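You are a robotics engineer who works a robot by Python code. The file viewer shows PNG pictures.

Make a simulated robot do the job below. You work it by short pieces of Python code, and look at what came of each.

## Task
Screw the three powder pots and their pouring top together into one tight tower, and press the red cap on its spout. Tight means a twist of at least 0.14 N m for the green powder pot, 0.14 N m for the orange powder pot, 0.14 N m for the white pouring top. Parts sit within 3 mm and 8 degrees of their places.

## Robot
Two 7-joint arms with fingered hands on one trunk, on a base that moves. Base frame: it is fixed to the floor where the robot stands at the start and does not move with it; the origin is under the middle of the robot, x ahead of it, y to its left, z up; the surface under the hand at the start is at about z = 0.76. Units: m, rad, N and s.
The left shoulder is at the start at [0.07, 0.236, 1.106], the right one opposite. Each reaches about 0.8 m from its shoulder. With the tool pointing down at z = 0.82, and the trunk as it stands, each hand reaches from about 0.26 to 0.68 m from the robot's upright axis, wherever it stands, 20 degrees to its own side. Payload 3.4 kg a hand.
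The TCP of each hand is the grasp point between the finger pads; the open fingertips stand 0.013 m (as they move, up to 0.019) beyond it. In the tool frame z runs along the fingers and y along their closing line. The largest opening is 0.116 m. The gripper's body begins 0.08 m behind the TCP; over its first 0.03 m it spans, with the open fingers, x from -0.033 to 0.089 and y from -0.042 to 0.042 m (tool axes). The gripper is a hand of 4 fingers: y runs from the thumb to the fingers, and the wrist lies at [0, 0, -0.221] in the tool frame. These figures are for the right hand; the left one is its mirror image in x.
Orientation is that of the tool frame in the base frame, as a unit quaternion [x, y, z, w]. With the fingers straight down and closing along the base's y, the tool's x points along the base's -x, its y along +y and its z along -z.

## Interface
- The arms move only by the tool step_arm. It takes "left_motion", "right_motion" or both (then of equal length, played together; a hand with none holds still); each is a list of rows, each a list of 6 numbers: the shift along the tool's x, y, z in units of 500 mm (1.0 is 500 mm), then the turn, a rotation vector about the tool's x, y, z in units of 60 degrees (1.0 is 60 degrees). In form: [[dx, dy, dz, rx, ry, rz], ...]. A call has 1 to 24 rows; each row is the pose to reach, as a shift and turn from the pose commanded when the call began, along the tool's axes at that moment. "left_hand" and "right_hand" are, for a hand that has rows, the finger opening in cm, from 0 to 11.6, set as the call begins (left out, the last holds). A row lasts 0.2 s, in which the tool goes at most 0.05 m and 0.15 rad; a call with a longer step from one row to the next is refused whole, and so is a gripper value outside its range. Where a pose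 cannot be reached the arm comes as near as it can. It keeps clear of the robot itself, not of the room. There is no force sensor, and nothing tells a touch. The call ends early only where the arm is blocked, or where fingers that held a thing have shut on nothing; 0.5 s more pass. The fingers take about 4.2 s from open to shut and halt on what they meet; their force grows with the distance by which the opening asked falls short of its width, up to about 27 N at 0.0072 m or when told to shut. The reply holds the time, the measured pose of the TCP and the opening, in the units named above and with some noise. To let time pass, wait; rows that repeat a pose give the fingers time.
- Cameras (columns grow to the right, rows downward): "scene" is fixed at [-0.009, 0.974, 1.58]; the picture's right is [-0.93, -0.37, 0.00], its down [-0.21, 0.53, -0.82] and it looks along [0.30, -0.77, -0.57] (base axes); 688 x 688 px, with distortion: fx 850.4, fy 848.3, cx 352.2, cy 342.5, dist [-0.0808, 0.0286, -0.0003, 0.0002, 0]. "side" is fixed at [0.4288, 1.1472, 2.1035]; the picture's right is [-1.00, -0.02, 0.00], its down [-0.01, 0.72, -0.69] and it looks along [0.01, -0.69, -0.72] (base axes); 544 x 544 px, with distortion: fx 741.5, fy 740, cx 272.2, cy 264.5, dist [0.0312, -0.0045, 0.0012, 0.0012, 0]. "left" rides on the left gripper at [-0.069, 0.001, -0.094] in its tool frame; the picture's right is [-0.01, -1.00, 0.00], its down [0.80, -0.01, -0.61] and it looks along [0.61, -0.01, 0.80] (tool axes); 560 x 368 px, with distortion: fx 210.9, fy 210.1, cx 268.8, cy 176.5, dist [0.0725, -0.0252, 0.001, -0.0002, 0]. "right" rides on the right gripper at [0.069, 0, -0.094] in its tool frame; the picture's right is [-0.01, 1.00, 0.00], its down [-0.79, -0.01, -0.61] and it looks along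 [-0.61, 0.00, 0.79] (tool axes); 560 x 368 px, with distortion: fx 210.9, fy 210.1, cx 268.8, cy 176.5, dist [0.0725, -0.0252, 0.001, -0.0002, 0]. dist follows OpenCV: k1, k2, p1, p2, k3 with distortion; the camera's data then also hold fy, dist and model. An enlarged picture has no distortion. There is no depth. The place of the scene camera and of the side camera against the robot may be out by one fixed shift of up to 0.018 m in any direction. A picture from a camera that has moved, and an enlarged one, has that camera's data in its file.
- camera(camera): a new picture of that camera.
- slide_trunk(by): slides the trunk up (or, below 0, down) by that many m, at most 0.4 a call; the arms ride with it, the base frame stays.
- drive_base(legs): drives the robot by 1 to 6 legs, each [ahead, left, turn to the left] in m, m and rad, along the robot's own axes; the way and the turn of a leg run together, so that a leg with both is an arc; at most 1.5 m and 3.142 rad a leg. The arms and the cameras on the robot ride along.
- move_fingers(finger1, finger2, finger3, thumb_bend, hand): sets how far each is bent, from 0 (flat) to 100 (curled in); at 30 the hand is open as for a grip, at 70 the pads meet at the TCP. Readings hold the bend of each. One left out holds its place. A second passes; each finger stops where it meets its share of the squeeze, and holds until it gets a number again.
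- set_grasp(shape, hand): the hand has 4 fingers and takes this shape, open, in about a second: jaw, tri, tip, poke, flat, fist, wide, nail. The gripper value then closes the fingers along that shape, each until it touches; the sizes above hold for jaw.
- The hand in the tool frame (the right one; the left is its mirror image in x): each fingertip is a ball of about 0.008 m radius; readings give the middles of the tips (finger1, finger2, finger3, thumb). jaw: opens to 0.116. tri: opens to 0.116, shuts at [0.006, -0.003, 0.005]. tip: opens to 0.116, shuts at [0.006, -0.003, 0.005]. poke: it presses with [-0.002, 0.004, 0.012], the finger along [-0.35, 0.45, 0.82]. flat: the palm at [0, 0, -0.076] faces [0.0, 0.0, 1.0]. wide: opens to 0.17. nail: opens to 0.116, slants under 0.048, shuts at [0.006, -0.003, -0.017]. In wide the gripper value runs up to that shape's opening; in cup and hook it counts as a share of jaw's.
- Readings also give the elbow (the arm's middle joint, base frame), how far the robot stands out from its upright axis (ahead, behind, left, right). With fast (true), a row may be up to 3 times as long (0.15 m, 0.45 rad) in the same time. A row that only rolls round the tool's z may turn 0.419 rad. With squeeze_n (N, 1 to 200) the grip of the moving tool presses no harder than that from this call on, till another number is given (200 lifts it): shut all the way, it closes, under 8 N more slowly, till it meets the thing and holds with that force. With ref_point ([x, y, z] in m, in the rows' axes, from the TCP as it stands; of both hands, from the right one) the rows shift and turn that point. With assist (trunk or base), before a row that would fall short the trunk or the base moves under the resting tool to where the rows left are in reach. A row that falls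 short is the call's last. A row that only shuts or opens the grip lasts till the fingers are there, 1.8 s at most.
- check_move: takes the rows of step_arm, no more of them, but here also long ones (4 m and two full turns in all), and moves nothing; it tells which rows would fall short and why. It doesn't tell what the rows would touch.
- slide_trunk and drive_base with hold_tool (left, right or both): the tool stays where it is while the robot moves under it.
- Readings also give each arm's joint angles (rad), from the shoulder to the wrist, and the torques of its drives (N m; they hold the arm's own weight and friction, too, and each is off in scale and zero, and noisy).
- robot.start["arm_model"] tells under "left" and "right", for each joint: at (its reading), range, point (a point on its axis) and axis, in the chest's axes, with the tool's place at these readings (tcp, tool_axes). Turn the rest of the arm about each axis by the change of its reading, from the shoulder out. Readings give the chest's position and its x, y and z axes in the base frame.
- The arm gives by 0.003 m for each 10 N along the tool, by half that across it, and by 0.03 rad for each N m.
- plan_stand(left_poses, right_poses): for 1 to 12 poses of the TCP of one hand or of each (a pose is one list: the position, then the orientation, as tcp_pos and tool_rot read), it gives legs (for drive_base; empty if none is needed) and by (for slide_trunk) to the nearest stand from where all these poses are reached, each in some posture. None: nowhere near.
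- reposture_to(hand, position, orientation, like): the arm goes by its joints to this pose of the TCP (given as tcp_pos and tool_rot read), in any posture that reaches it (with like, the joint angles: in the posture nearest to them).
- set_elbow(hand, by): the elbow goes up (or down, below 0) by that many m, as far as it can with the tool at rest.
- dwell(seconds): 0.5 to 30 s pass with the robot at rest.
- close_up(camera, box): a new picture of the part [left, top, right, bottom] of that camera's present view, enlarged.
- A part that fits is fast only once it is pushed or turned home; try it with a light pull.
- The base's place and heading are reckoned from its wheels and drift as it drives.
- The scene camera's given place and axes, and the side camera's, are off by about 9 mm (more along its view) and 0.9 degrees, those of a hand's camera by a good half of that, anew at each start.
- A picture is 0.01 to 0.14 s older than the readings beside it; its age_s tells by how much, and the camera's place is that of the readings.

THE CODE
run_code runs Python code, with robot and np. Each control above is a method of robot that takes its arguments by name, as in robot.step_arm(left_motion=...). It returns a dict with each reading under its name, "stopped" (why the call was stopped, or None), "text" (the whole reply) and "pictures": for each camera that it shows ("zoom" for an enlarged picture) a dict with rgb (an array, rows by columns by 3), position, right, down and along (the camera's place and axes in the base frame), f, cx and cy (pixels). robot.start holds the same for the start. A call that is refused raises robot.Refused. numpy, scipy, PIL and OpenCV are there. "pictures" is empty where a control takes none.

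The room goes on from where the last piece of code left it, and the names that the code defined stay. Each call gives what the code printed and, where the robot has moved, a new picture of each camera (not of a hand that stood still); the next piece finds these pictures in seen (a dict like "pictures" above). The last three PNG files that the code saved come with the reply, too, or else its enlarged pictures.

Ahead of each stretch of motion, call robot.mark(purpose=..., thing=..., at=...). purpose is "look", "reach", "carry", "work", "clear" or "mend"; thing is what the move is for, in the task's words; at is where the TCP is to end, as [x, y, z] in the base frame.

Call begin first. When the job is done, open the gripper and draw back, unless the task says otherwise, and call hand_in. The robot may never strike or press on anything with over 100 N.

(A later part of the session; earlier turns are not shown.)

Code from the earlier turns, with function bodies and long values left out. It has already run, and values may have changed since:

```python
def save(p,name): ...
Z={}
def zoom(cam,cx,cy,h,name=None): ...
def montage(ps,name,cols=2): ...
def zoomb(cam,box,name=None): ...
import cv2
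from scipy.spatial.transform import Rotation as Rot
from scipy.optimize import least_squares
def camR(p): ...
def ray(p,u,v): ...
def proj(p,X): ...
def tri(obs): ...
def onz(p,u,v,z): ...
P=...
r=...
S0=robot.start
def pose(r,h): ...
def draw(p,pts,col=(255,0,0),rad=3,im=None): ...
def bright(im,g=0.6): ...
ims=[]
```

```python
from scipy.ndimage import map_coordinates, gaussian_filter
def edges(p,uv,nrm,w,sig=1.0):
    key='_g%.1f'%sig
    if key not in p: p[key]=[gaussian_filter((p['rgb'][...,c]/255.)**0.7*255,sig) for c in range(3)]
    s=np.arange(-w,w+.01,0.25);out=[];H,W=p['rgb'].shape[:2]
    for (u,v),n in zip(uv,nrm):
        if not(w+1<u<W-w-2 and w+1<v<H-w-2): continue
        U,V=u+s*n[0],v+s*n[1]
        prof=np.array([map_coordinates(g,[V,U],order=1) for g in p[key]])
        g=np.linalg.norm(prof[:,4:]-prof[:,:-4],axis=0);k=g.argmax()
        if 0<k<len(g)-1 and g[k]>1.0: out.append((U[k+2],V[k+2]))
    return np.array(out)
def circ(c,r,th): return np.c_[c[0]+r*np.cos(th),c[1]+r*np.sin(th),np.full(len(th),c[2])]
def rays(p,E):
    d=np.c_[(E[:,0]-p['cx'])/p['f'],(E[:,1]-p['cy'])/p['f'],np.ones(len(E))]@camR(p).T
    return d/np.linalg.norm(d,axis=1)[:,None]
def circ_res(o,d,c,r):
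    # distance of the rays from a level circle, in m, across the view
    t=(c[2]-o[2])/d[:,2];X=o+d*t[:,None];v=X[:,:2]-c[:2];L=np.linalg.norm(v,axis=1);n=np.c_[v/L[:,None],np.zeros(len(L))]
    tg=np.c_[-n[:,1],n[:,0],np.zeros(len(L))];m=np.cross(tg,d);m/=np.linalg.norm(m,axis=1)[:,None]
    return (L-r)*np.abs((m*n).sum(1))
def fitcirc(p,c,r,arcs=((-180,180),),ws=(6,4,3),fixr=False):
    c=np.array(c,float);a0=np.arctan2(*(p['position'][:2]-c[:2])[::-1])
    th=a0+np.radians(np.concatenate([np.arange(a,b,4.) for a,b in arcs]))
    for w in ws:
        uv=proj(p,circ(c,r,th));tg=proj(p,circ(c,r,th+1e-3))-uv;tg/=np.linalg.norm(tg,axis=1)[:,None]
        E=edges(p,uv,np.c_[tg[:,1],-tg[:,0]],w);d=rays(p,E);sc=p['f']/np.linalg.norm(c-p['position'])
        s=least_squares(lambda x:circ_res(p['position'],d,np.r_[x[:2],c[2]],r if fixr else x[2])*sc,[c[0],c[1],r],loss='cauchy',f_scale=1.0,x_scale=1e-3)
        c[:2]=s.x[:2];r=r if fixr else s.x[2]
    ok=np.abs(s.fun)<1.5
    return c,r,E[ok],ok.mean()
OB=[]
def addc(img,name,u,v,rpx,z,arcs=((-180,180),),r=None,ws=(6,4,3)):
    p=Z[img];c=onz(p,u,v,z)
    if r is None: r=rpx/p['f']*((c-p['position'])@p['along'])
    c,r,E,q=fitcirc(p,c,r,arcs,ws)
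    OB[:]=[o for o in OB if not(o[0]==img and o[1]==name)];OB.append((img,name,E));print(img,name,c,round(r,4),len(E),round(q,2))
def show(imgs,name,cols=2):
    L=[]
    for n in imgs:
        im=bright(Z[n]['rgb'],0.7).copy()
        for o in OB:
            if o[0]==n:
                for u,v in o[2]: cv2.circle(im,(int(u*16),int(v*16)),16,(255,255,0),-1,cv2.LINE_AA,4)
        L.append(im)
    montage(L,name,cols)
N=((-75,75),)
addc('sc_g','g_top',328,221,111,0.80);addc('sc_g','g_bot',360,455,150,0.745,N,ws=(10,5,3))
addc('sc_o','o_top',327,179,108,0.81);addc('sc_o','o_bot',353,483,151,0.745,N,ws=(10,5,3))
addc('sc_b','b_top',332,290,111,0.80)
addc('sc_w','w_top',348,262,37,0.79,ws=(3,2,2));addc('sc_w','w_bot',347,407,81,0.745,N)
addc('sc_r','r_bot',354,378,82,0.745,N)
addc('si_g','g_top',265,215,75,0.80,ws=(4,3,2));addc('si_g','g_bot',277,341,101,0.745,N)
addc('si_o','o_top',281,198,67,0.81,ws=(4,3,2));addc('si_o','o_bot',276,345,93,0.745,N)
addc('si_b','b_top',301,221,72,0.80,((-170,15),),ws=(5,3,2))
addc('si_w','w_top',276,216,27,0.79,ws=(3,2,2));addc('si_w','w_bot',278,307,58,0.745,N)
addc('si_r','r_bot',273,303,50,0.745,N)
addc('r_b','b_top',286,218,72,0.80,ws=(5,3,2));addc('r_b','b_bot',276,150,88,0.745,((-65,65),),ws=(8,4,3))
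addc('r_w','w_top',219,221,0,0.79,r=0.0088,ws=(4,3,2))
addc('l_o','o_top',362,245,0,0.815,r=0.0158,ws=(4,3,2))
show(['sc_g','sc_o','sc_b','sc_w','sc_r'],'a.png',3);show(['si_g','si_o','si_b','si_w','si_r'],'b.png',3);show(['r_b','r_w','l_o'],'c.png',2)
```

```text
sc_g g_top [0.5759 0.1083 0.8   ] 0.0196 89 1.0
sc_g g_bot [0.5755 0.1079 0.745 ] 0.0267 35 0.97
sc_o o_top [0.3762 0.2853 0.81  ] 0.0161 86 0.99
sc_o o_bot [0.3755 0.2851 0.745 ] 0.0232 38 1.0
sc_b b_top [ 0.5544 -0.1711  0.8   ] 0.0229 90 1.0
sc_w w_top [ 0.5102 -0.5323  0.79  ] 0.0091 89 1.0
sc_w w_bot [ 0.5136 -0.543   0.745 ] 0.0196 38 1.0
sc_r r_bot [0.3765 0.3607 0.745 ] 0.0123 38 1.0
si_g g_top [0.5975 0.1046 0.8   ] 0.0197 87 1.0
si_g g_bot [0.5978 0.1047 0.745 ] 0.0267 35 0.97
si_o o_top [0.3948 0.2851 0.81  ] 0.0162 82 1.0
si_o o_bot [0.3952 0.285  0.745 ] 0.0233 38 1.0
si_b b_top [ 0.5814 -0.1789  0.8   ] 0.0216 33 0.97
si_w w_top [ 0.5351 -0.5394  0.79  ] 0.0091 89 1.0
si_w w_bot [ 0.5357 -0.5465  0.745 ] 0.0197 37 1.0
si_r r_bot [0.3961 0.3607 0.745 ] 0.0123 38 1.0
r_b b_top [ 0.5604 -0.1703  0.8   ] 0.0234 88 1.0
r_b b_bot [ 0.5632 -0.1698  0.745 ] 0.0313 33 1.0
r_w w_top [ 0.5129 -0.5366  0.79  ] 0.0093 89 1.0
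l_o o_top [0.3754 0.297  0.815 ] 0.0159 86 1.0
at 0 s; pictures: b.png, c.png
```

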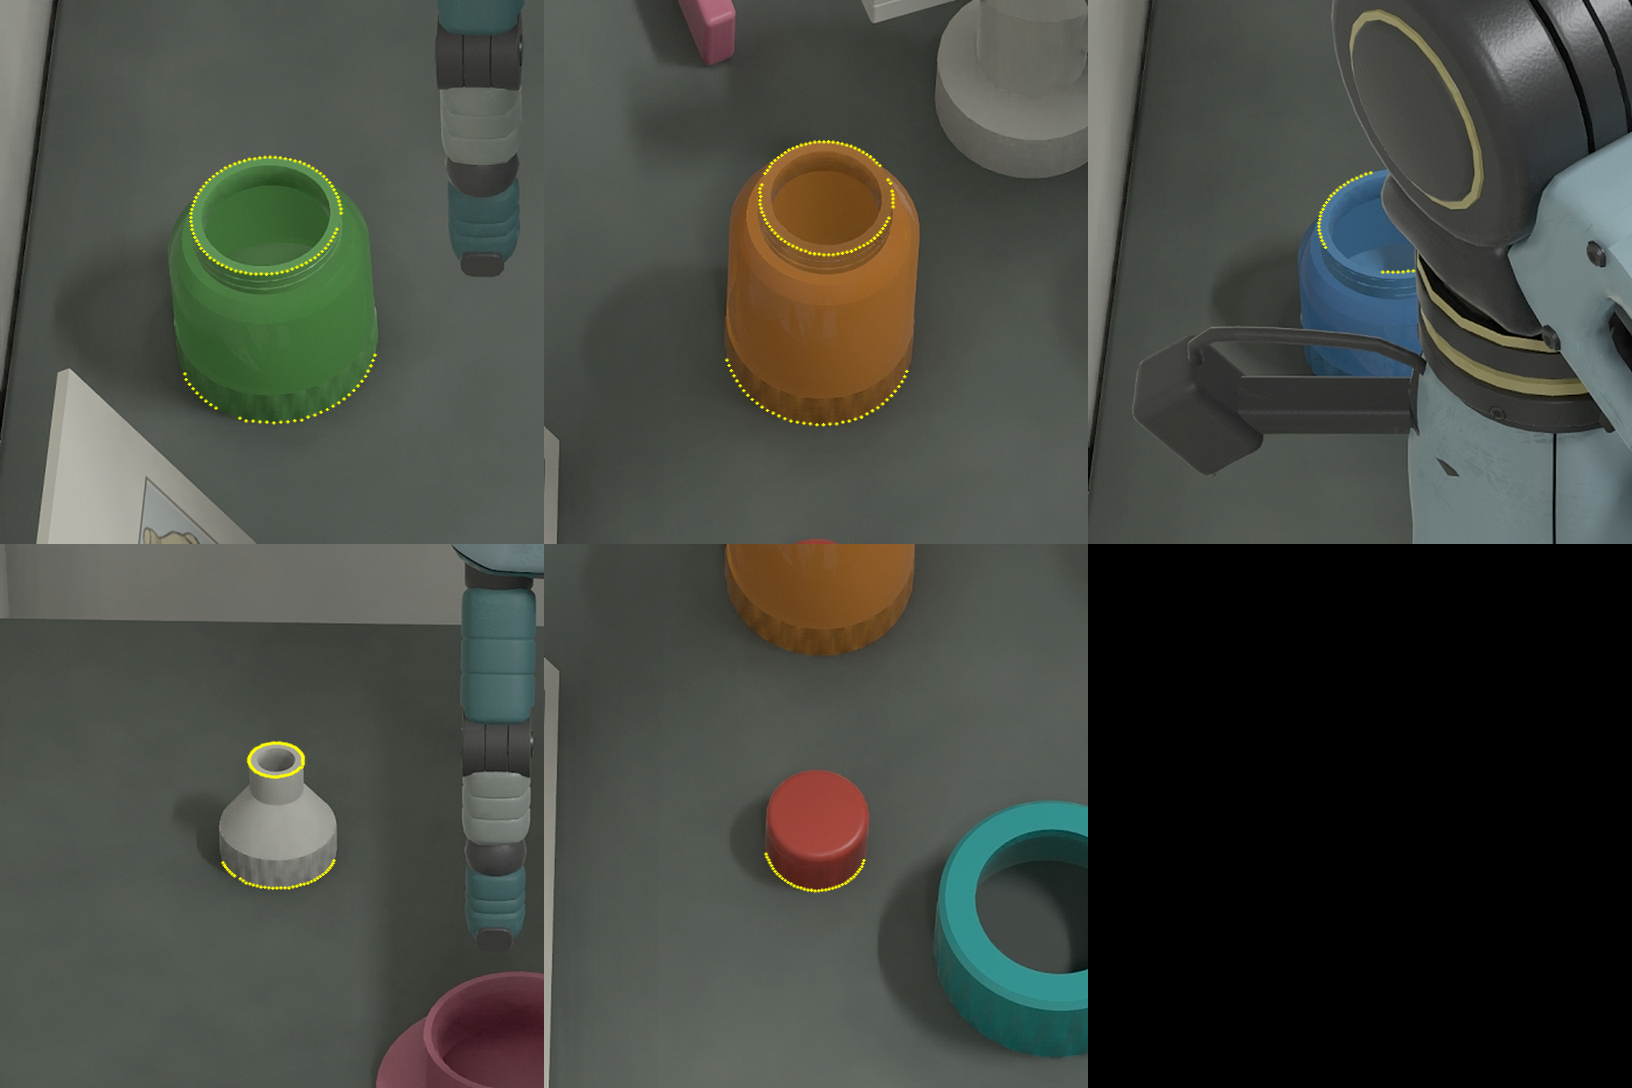

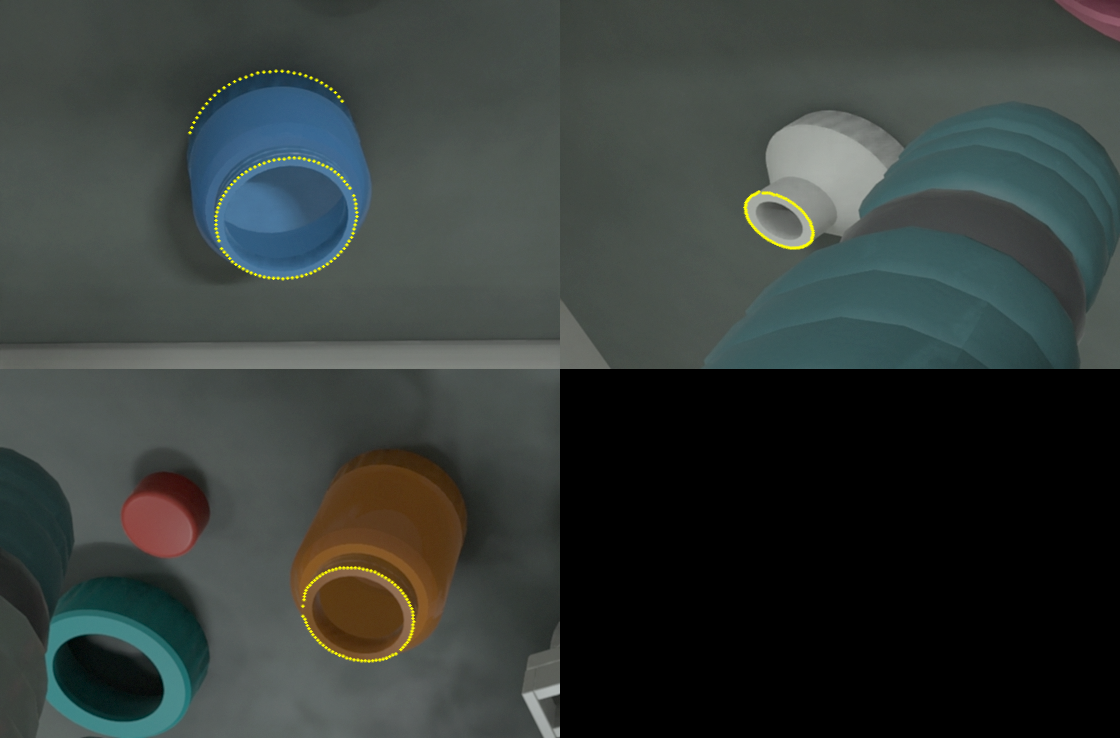

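```python
OB[:]=[o for o in OB if o[0]!='si_b']
def zh(cam,u,v,h,name):
    u=int(np.clip(u,h,560-h));hv=int(h*0.8);v=int(np.clip(v,hv,368-hv))
    return zoomb(cam,[u-h,v-hv,u+h,v+hv],name)
A=[zoom('scene',406,268,40,'sc_m'),zoom('scene',277,590,40,'sc_t'),zoom('scene',325,468,40,'sc_p'),zoom('scene',441,520,40,'sc_y')]
montage([bright(p['rgb'],.7) for p in A],'a1.png')
A=[zoom('side',277,208,32,'si_m'),zoom('side',323,458,32,'si_t'),zoom('side',385,383,32,'si_y'),zoom('side',275,315,32,'si_d')]
montage([bright(p['rgb'],.7) for p in A],'b1.png')
A=[zh('right',150,67,50,'r_m'),zh('right',350,80,65,'r_d'),zh('right',260,50,60,'r_f'),zh('left',470,100,75,'l_d'),zh('left',260,190,50,'l_p'),zh('left',180,160,45,'l_t')]
montage([bright(p['rgb'],.7) for p in A],'c1.png',3)
print([p['rgb'].shape for p in A])
```

```text
[(369, 560, 3), (369, 560, 3), (369, 560, 3), (369, 560, 3), (369, 560, 3), (369, 560, 3)]
at 0 s; pictures: a1.png, b1.png, c1.png
```

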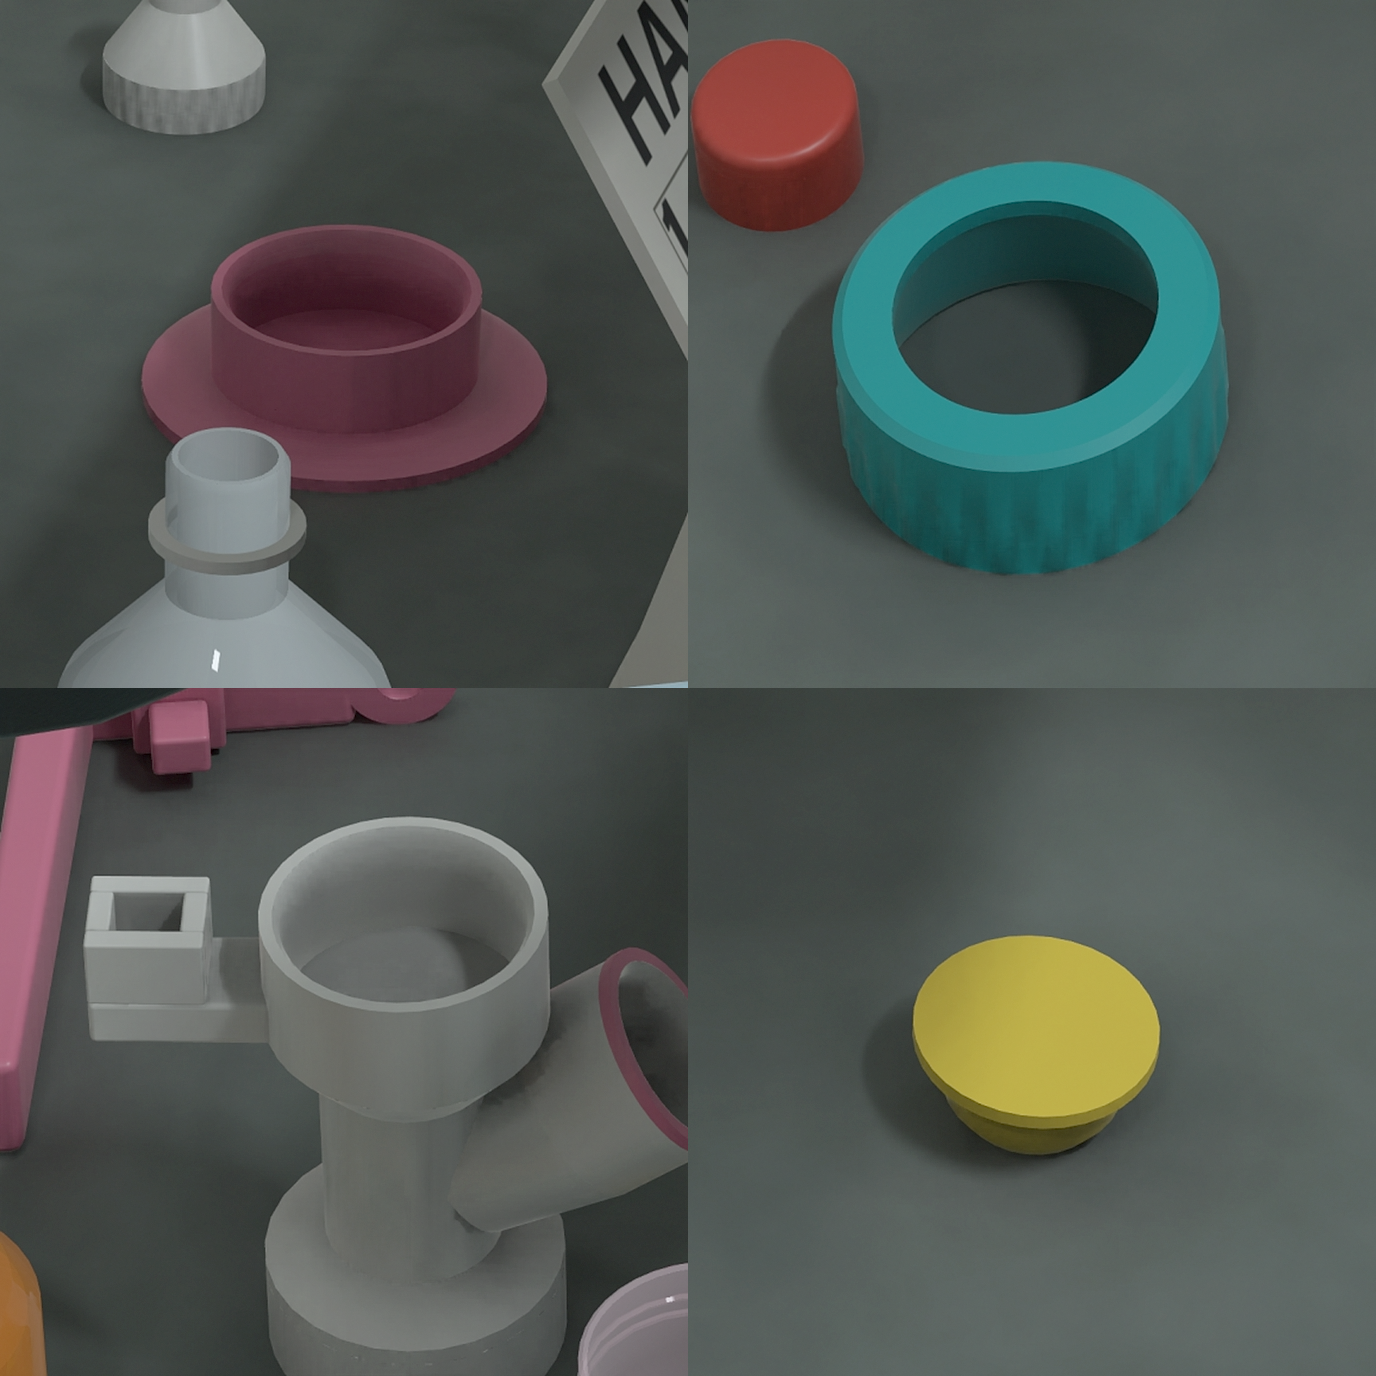

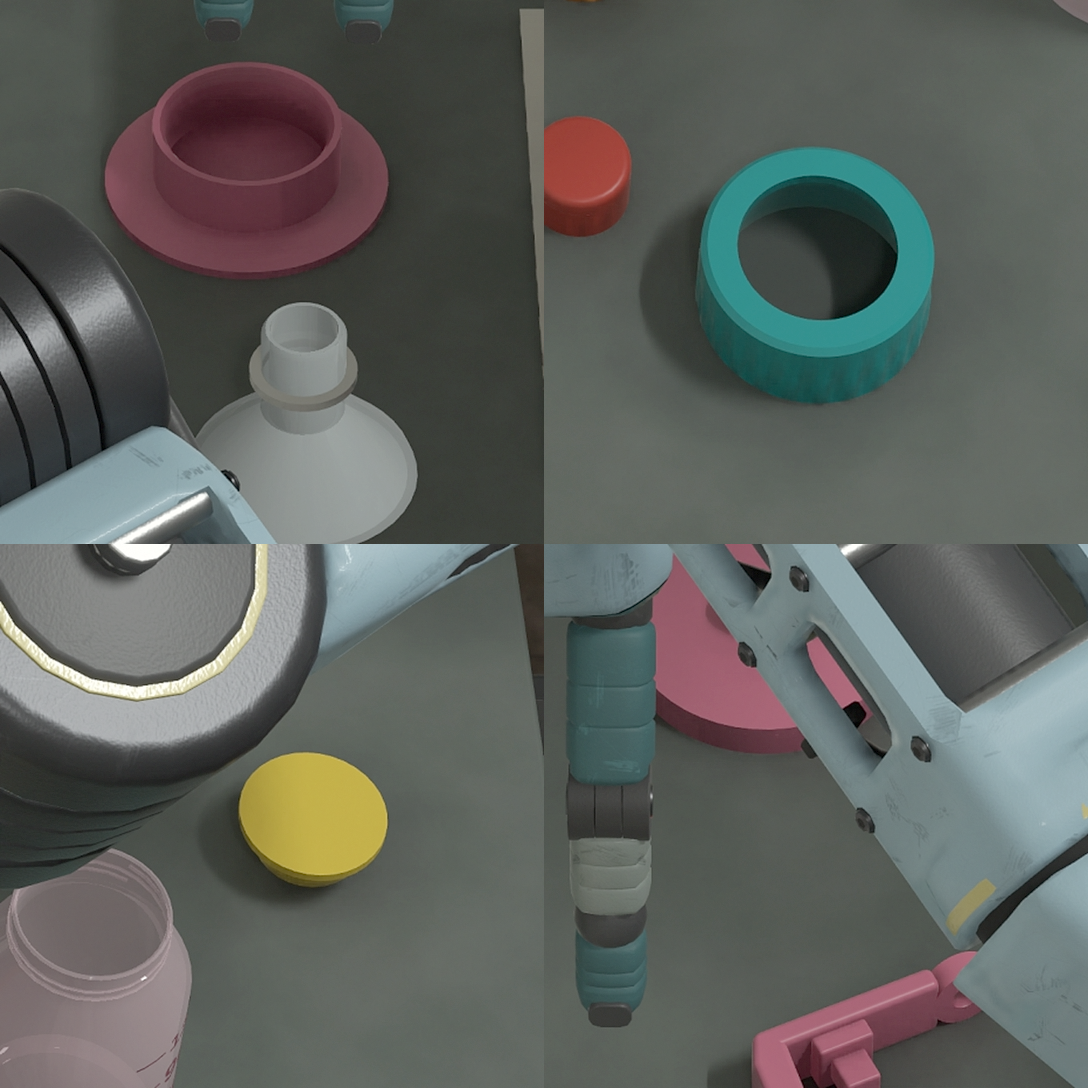

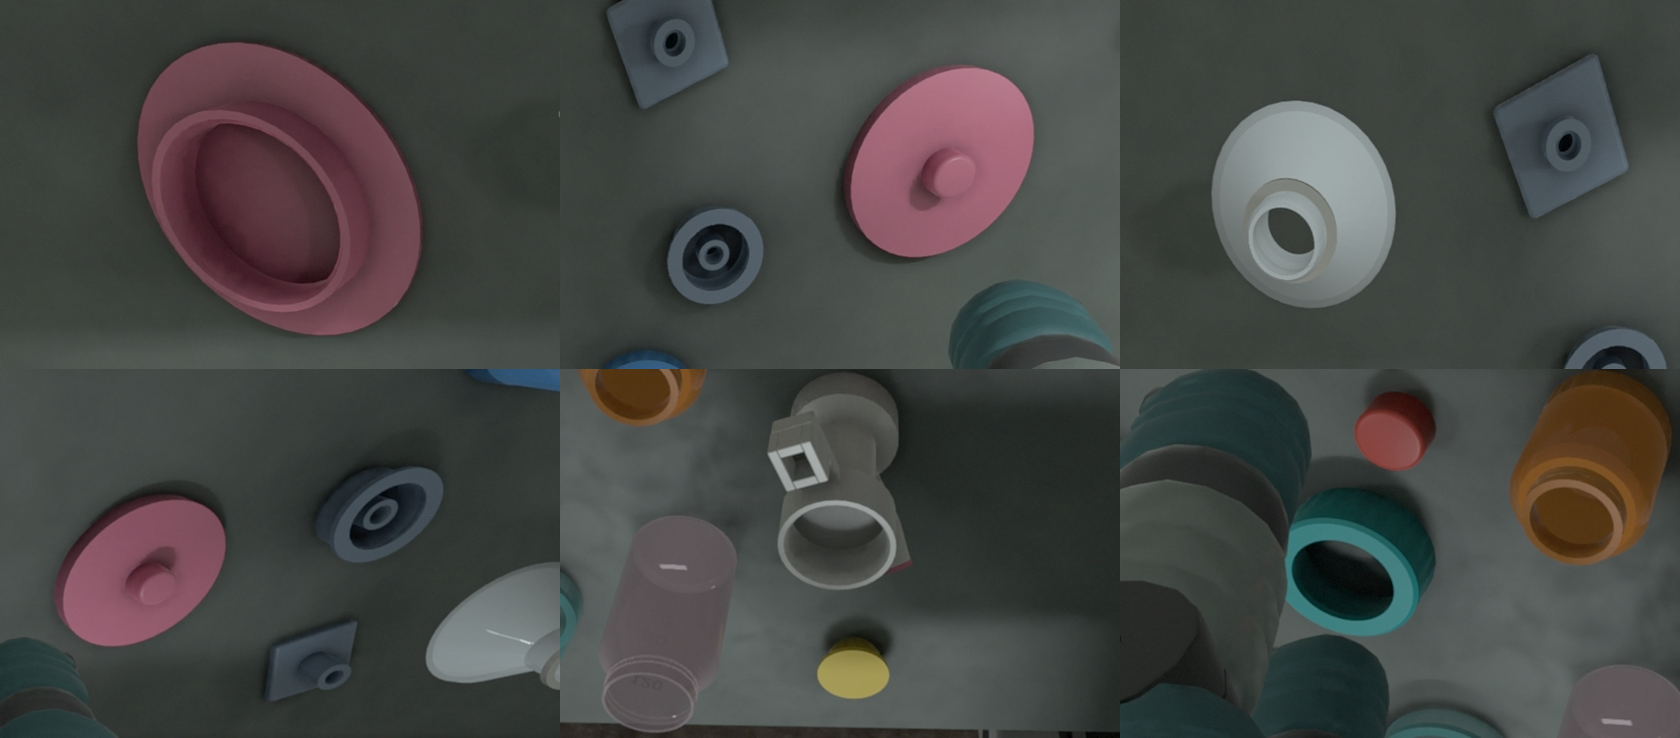

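```python
def addp(img,name,pts,z,arcs=((-180,180),),ws=(3,2,2)):
    p=Z[img];X=np.array([onz(p,u,v,z) for u,v in pts])[:,:2]
    s=np.linalg.lstsq(np.c_[2*X,np.ones(len(X))],(X**2).sum(1),rcond=None)[0];r=np.sqrt(s[2]+s[0]**2+s[1]**2)
    c,r,E,q=fitcirc(p,[s[0],s[1],z],r,arcs,ws)
    OB[:]=[o for o in OB if not(o[0]==img and o[1]==name)];OB.append((img,name,E));print(img,name,c,round(r,4),len(E),round(q,2))
addp('sc_m','m_top',[(211,288),(482,294),(346,225),(346,356)],0.775)
addp('sc_m','f_in',[(177,455),(279,457),(228,431),(228,480)],0.80)
addp('sc_t','t_in',[(204,315),(471,298),(345,201),(330,414)],0.775)
addp('sc_p','p_top',[(259,228),(548,224),(404,129),(404,324)],0.83)
addp('si_m','m_top',[(153,122),(342,123),(247,62),(247,185)],0.775)
addp('si_m','f_in',[(267,328),(339,329),(303,305),(303,353)],0.80)
addp('si_t','t_in',[(193,247),(355,248),(274,176),(274,320)],0.775)
addp('r_m','m_top',[(153,175),(220,110),(351,250),(290,311)],0.775)
addp('r_f','f_in',[(132,237),(197,248),(160,206),(168,277)],0.80)
addp('r_d','d_top',[(290,190),(410,68),(474,135),(350,256)],0.753)
addp('r_d','e_top',[(108,262),(203,250),(160,210),(150,303)],0.765)
addp('l_d','d_top',[(63,235),(170,130),(226,175),(110,276)],0.753)
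addp('l_d','e_top',[(331,168),(415,98),(443,122),(360,192)],0.765)
addp('l_p','p_top',[(218,175),(336,177),(277,131),(277,220)],0.83)
addp('l_t','t_in',[(179,200),(274,220),(220,168),(240,250)],0.775)
addp('l_o','o_bot',[(345,95),(385,80),(430,91),(460,122)],0.745,((-60,60),))
addp('l_o','r_bot',[(135,115),(165,102),(195,112),(207,130)],0.745,((-60,60),))
addp('r_w','w_bot',[(235,120),(270,111),(310,122),(340,145)],0.745,((-40,60),))
show(['r_m','r_f','r_d','l_d','l_p','l_t','l_o','r_w'],'c.png',3)
# fingertip spheres
def sph_dir(p,pts,w=4):
    d=rays(p,np.array(pts,float))
    a=np.linalg.lstsq(d,np.ones(len(d)),rcond=None)[0];return a/np.linalg.norm(a),np.arccos(1/np.linalg.norm(a))
A=[]
for h in('left','right'):
    for k,(u,v) in enumerate({'left':[(143,142),(163,190),(365,195),(387,148)],'right':[(402,125),(377,185),(152,187),(127,127)]}[h]):
        A.append(bright(zoomb(h,[u-45,v-30,u+45,v+30],'%s_f%d'%(h[0],k))['rgb']))
montage(A,'b.png',2)
```

```text
sc_m m_top [ 0.4285 -0.4139  0.775 ] 0.0307 86 1.0
sc_m f_in [ 0.4151 -0.2929  0.8   ] 0.0107 74 1.0
sc_t t_in [0.319  0.3923 0.775 ] 0.0187 90 1.0
sc_p p_top [0.3233 0.2092 0.83  ] 0.0222 88 1.0
si_m m_top [ 0.4516 -0.4173  0.775 ] 0.0308 89 1.0
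si_m f_in [ 0.4327 -0.2915  0.8   ] 0.0114 78 1.0
si_t t_in [0.3409 0.3919 0.775 ] 0.0188 90 1.0
r_m m_top [ 0.4288 -0.4111  0.775 ] 0.0315 81 1.0
r_f f_in [ 0.4129 -0.2733  0.8   ] 0.0117 69 1.0
r_d d_top [ 0.4391 -0.0386  0.753 ] 0.0407 90 1.0
r_d e_top [ 0.4753 -0.1414  0.765 ] 0.0229 90 1.0
l_d d_top [ 0.4292 -0.0474  0.753 ] 0.0401 90 1.0
l_d e_top [ 0.4651 -0.1465  0.765 ] 0.0226 90 1.0
l_p p_top [0.3153 0.2255 0.83  ] 0.0224 90 1.0
l_t t_in [0.3245 0.3982 0.775 ] 0.0183 90 1.0
l_o o_bot [0.3728 0.2981 0.745 ] 0.0233 30 1.0
l_o r_bot [0.3752 0.3736 0.745 ] 0.0121 30 1.0
r_w w_bot [ 0.5147 -0.5407  0.745 ] 0.0204 17 1.0
at 0 s; pictures: c.png, b.png
```

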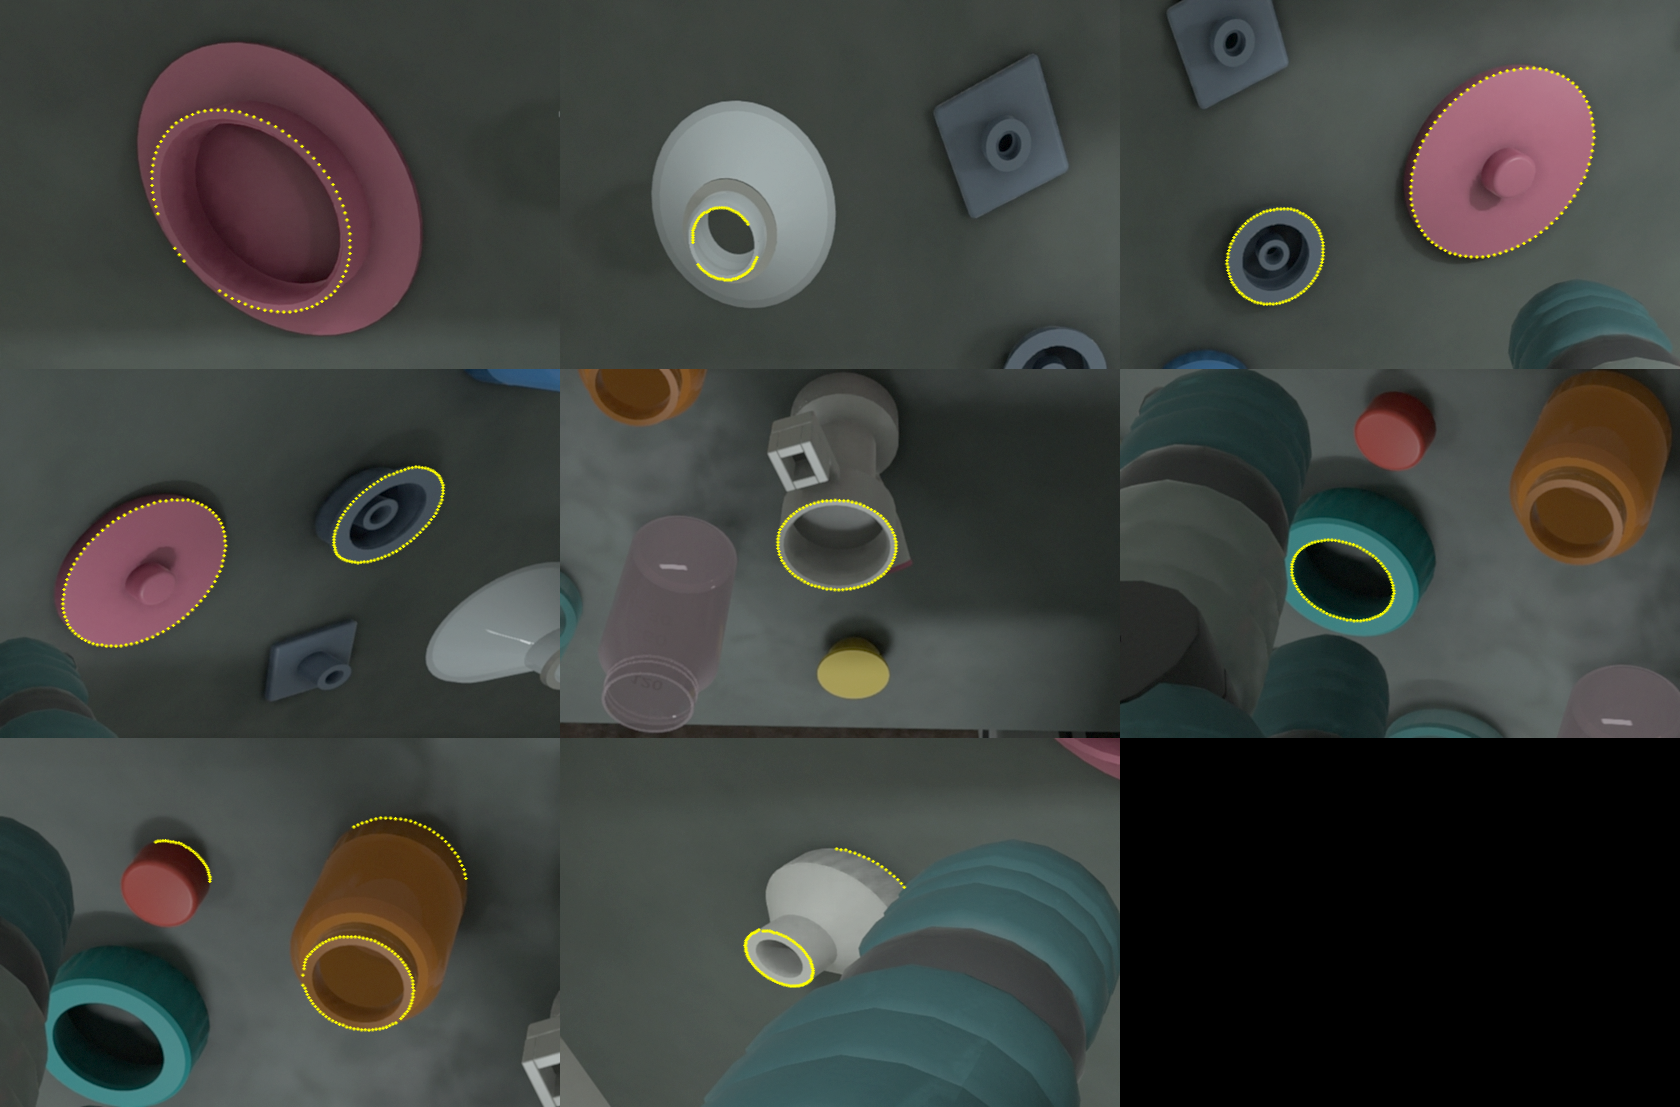

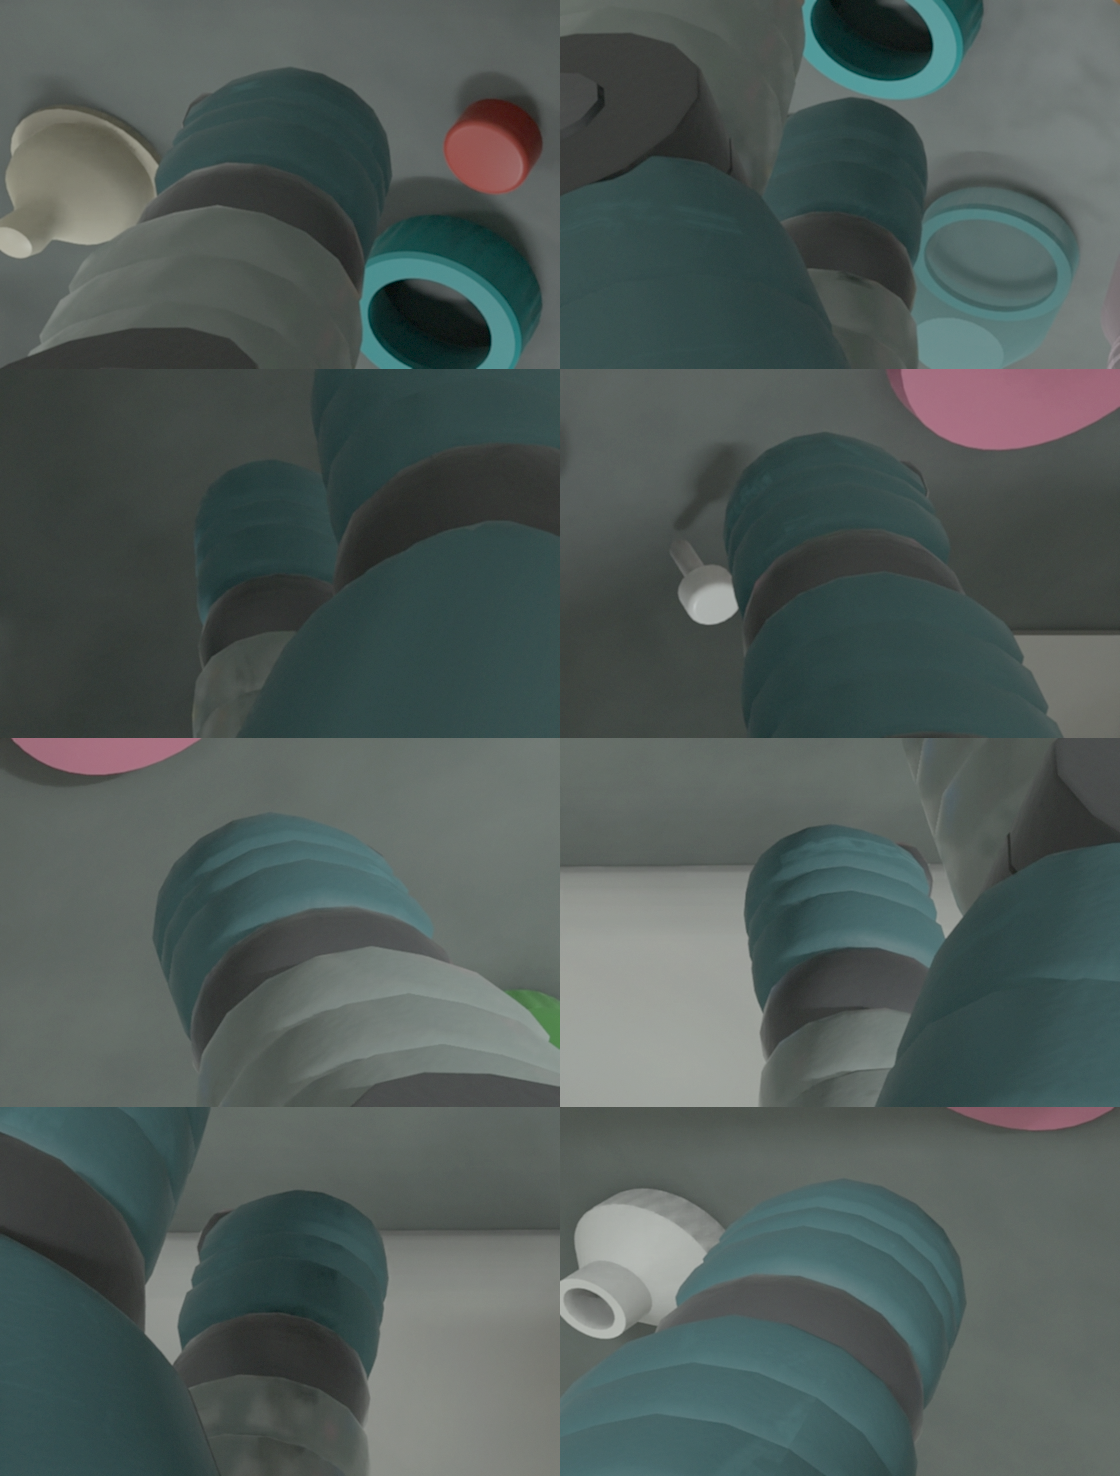

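```python
OB[:]=[o for o in OB if o[1]!='f_in']
TIP={'right':np.array([[.019,.066,.005],[-.019,.066,.005],[-.019,-.066,.005],[.019,-.066,.005]])};TIP['left']=TIP['right']*[-1,1,1]
MNT={'left':np.array([-0.069,0.001,-0.094]),'right':np.array([0.069,0,-0.094])}
MR={h:pose(S0,h)[1].T@camR(S0['pictures'][h]) for h in MNT}
FS={'l_f0':[(225,82),(260,70),(292,68),(328,76),(360,96),(377,118),(385,140)],
'l_f1':[(235,113),(262,101),(295,97),(325,104),(352,121),(363,145)],
'l_f2':[(203,125),(225,100),(250,93),(272,91),(300,96),(318,106)],
'l_f3':[(172,115),(190,90),(225,69),(265,63),(305,71),(335,87)],
'r_f0':[(158,155),(172,125),(200,98),(235,81),(270,75),(310,79),(345,94)],
'r_f1':[(190,145),(202,116),(235,94),(270,86),(305,92),(335,105)],
'r_f2':[(232,104),(262,89),(300,83),(335,89),(368,110),(382,140)],
'r_f3':[(205,92),(245,76),(285,72),(325,81),(362,104),(388,133),(400,160)]}
def camof(n): return {'sc':'scene','si':'side'}.get(n[:2]) or {'l':'left','r':'right'}[n[0]]
CAL={c:np.zeros(6) for c in('scene','side','left','right')}
def corr(p,cam,cal=None,extra=None):
    x=CAL[cam] if cal is None else cal
    R=camR(p);q=dict(p);R2=R@Rot.from_rotvec(x[3:]).as_matrix();pos=p['position']+R@x[:3]
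    if extra is not None: pos=pos+extra[:3];R2=Rot.from_rotvec(extra[3:]).as_matrix()@R2
    q.update(position=pos,right=R2[:,0],down=R2[:,1],along=R2[:,2]);return q
def toolfromcam(p,h):
    R=camR(p)@MR[h].T;return p['position']-R@MNT[h],R
PT=[]
for n,h,k,u,v in[('sc_tl','left',0,293,448),('sc_tl','left',1,498,497),('sc_tr','right',1,295,441),('sc_tr','right',0,465,467),('sc_tr','right',3,673,230),('si_tl','left',0,147.5,360),('si_tl','left',1,301.5,362),('si_tr','right',1,165,343),('si_tr','right',0,294,344)]:
    t,R=toolfromcam(S0['pictures'][h],h);PT.append((n,t+R@TIP[h][k],u,v,0.0012))
V={'zt':np.array([0.745]),'tipr':np.array([0.008]),'shift':np.zeros(3)}
for c in CAL: V[c]=np.zeros(6)
for k,xy in dict(g=(.58,.11),o=(.38,.29),b=(.56,-.17),w=(.515,-.54),r=(.38,.365),m=(.43,-.41),t=(.32,.39),p=(.32,.21),d=(.435,-.04),e=(.47,-.145)).items(): V[k]=np.array(xy)
for k,zr in dict(g_top=(.055,.0196),o_top=(.065,.016),b_top=(.052,.023),w_top=(.04,.009),m_top=(.025,.031),t_in=(.025,.0187),p_top=(.08,.022),d_top=(.008,.04),e_top=(.02,.023)).items(): V[k]=np.array(zr)
for k,r in dict(g_bot=.0267,o_bot=.0232,b_bot=.031,w_bot=.0196,r_bot=.0123).items(): V[k]=np.array([r])
SHOT={}
def solve(resf,V,keys=None,**kw):
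    keys=keys or list(V);x0=np.concatenate([V[k] for k in keys]);idx=np.cumsum([0]+[len(V[k]) for k in keys])
    def un(x):
        W=dict(V);W.update({k:x[idx[i]:idx[i+1]] for i,k in enumerate(keys)});return W
    s=least_squares(lambda x:np.concatenate([r for n,r in resf(un(x))]),x0,x_scale=1e-3,**kw)
    sd=np.sqrt(np.diag(np.linalg.pinv(s.jac.T@s.jac)))
    return un(s.x),{k:sd[idx[i]:idx[i+1]] for i,k in enumerate(keys)}
def lite(p): return {k:v for k,v in p.items() if k!='rgb' and not k.startswith('_')}
def bres(W):
    out=[];C={}
    def cp(n):
        if n not in C: C[n]=corr(Z[n],camof(n),W[camof(n)],W.get(SHOT.get(n)))
        return C[n]
    for n,name,E in OB:
        p=cp(n);v=W[name];c=np.r_[W[name.split('_')[0]],W['zt'][0]+(v[0] if len(v)>1 else 0)]
        E=E[::2];out.append((n+name,circ_res(p['position'],rays(p,E),c,v[-1])/0.0002*np.sqrt(5/len(E))))
    for n,pts in FS.items():
        h=camof(n);p=corr(Z[n],h,W[h]);t,R=toolfromcam(Z[n],h);X=t+R@TIP[h][int(n[-1])]
        out.append((n,(np.linalg.norm(np.cross(rays(p,np.array(pts,float)),X-p['position']),axis=1)-W['tipr'])/0.0005))
    for n,X,u,v,sg in PT:
        p=cp(n);out.append((n,(proj(p,X)[0]-[u,v])/p['f']*np.linalg.norm(X-p['position'])/sg))
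    for c in CAL:
        fx=c in('scene','side');sh=camR(S0['pictures'][c]).T@W['shift'] if fx else 0
        out.append((c,np.r_[(W[c][:3]-sh)/np.array([.005,.005,.009])/(1 if fx else .6),W[c][3:]/(0.01 if fx else .006)]))
    for k in set(SHOT.values()): out.append((k,W[k]/np.array([.001]*3+[.002]*3)))
    out.append(('pr',np.r_[W['shift']/0.008,(W['tipr']-.008)/.0005]))
    return out
V,SD=solve(bres,V)
for k in V: print(k,V[k],SD[k])
print([(n,round(float(np.sqrt((r**2).sum())),1)) for n,r in bres(V)])
for c in CAL: CAL[c]=V[c]
```

```text
zt [0.7627] [0.0008]
tipr [0.008] [0.0002]
shift [-0.0028 -0.0046 -0.0006] [0.0037 0.0043 0.0043]
scene [ 0.0028 -0.0037  0.0033  0.0025 -0.0086  0.0098] [0.0018 0.0012 0.0023 0.001  0.0014 0.0012]
side [ 0.0058 -0.0022  0.0106 -0.0013  0.0057 -0.0038] [0.0022 0.0021 0.0029 0.0012 0.0014 0.0013]
left [ 0.0023 -0.0003 -0.0117 -0.0074  0.005  -0.013 ] [0.0003 0.0004 0.0003 0.0019 0.0013 0.0013]
right [ 0.0019  0.0051  0.0027 -0.0039  0.0092 -0.0028] [0.0003 0.0005 0.0003 0.0019 0.0018 0.0011]
g [0.5786 0.1171] [0.0005 0.0005]
o [0.38   0.2932] [0.0005 0.0004]
b [ 0.5616 -0.1663] [0.0005 0.0005]
w [ 0.5169 -0.5211] [0.0007 0.0011]
r [0.3811 0.3675] [0.0006 0.0006]
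m [ 0.4347 -0.3999] [0.0006 0.0007]
t [0.3265 0.3944] [0.0007 0.0006]
p [0.3267 0.2208] [0.0006 0.0003]
d [ 0.4411 -0.0422] [0.0004 0.0004]
e [ 0.4769 -0.1398] [0.0005 0.0004]
g_top [0.0541 0.0193] [0.0003 0.0001]
o_top [0.0639 0.0159] [0.0003 0.0001]
b_top [0.048  0.0229] [0.0004 0.0001]
w_top [0.0387 0.009 ] [0.0002 0.0001]
m_top [0.0254 0.0303] [0.0004 0.0001]
t_in [0.0233 0.0185] [0.0003 0.0001]
p_top [0.0853 0.0219] [0.0004 0.0001]
d_top [0.0098 0.0389] [0.0008 0.0001]
e_top [0.0192 0.022 ] [0.0009 0.0001]
g_bot [0.0262] [0.0002]
o_bot [0.0228] [0.0001]
b_bot [0.0301] [0.0002]
w_bot [0.0194] [0.0002]
r_bot [0.0121] [0.0001]
[('sc_gg_top', 0.5), ('sc_gg_bot', 0.8), ('sc_oo_top', 0.5), ('sc_oo_bot', 0.4), ('sc_bb_top', 0.8), ('sc_ww_top', 0.6), ('sc_ww_bot', 0.7), ('sc_rr_bot', 0.4), ('si_gg_top', 0.8), ('si_gg_bot', 1.2), ('si_oo_top', 1.0), ('si_oo_bot', 0.8), ('si_ww_top', 0.9), ('si_ww_bot', 0.7), ('si_rr_bot', 0.5), ('r_bb_top', 0.9), ('r_bb_bot', 1.0), ('r_ww_top', 1.1), ('l_oo_top', 1.0), ('sc_mm_top', 0.8), ('sc_tt_in', 0.8), ('sc_pp_top', 0.5), ('si_mm_top', 1.0), ('si_tt_in', 1.0), ('r_mm_top', 1.2), ('r_dd_top', 0.9), ('r_de_top', 1.2), ('l_dd_top', 1.2), ('l_de_top', 1.3), ('l_pp_top', 0.9), ('l_tt_in', 1.7), ('l_oo_bot', 1.0), ('l_or_bot', 0.8), ('r_ww_bot', 0.9), ('l_f0', 1.8), ('l_f1', 1.4), ('l_f2', 1.4), ('l_f3', 0.9), ('r_f0', 0.9), ('r_f1', 2.0), ('r_f2', 1.3), ('r_f3', 1.7), ('sc_tl', 0.9), ('sc_tl', 1.3), ('sc_tr', 1.5), ('sc_tr', 0.5), ('sc_tr', 0.5), ('si_tl', 0.3), ('si_tl', 1.1), ('si_tr', 1.3), ('si_tr', 0.9), ('scene', 1.4), ('side', 1.2), ('left', 3.5), ('right', 2.6), ('pr', 0.7)]
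at 0 s; pictures: none, as the robot has not moved
```

```python
zt=V['zt'][0]
def C(n): return corr(Z[n],camof(n))
def C0(c): return corr(S0['pictures'][c],c)
def topview(p,z=zt,s=1000,xr=(0.1,0.72),yr=(-0.68,0.6)):
    ys=np.arange(yr[1],yr[0],-1/s);xs=np.arange(xr[1],xr[0],-1/s)
    Y,X=np.meshgrid(ys,xs);P=np.c_[X.ravel(),Y.ravel(),np.full(X.size,z)]
    uv=proj(p,P).astype(np.float32);c=(P-p['position'])@camR(p);uv[(np.hypot(c[:,0],c[:,1])>1.6*c[:,2])]=-1
    im=cv2.remap(bright(p['rgb'],.7),uv[:,0].reshape(X.shape),uv[:,1].reshape(X.shape),cv2.INTER_LINEAR)
    for x in np.arange(0.1,0.72,.1): 
        k=int((xr[1]-x)*s);cv2.line(im,(0,k),(im.shape[1],k),(200,200,0),1);cv2.putText(im,'%.1f'%x,(2,k-2),0,.4,(255,255,0))
    for y in np.arange(-.6,.6,.1):
        k=int((yr[1]-y)*s);cv2.line(im,(k,0),(k,im.shape[0]),(200,200,0),1);cv2.putText(im,'%.1f'%y,(k+2,12),0,.4,(255,255,0))
    return im
montage([topview(C0(c)) for c in('right','left','side')],'a.png',1)
for u,v in[(202,143),(181,352),(384,145),(438,530)]: print('table',onz(C0('side'),u,v,zt))
for u,v in[(200,176),(340,176),(530,174)]: print('table r',onz(C0('right'),u,v,zt))
print('poster R top near',tri([(C0('scene'),429.5,237.5),(C0('side'),337,208)]))
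print('poster R top far',tri([(C0('scene'),493,137),(C0('side'),327,99)]))
for u,v in[(313,286),(391,286),(307,177)]: print('poster R base',onz(C0('side'),u,v,zt))
print('poster L top',tri([(C0('scene'),85,343),(C0('side'),181.5,351)]))
print('poster L bottom',onz(C0('scene'),219,529,zt))
montage([bright(zoom('side',200,160,30,'si_c')['rgb']),bright(zoom('scene',345,215,40,'sc_c')['rgb']),bright(zoomb('right',[180,130,300,210],'r_c')['rgb'])],'b.png',3)
# profile grids
def prof(n,k,rmax=0.035,hmax=0.07):
    p=C(n);c=np.r_[V[k],zt];im=bright(p['rgb'],.7).copy()
    d=p['position']-c;d[2]=0;d/=np.linalg.norm(d);r=V[k+'_bot'][0]
    for h in np.arange(0,hmax,.005):
        u,v=proj(p,c+d*r+[0,0,h])[0];cv2.line(im,(int(u)-8,int(round(v))),(int(u)+8,int(round(v))),(255,255,0),1);cv2.putText(im,'%d'%round(h*1000),(int(u)+10,int(v)+4),0,.35,(255,255,0))
    return im
montage([prof('sc_g','g'),prof('sc_o','o'),prof('sc_w','w'),prof('sc_r','r',hmax=.025),prof('sc_b','b')],'c.png',3)
```

```text
table [ 0.6513 -0.6407  0.7627]
table [0.6349 0.1315 0.7627]
table [ 0.113  -0.6441  0.7627]
table [0.1175 0.5301 0.7627]
table r [ 0.6465 -0.3686  0.7627]
table r [ 0.6489 -0.0556  0.7627]
table r [0.646  0.3454 0.7627]
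poster R top near (array([ 0.2945, -0.0687,  1.0243]), [0.0012, 0.0012])
poster R top far (array([ 0.303 , -0.4797,  1.0279]), [0.0, 0.0])
poster R base [ 0.3349 -0.075   0.7627]
poster R base [ 0.1455 -0.0794  0.7627]
poster R base [ 0.3429 -0.4904  0.7627]
poster L top (array([0.5926, 0.3265, 1.0247]), [0.0002, 0.0002])
poster L bottom [0.4463 0.3208 0.7627]
at 0 s; pictures: a.png
```

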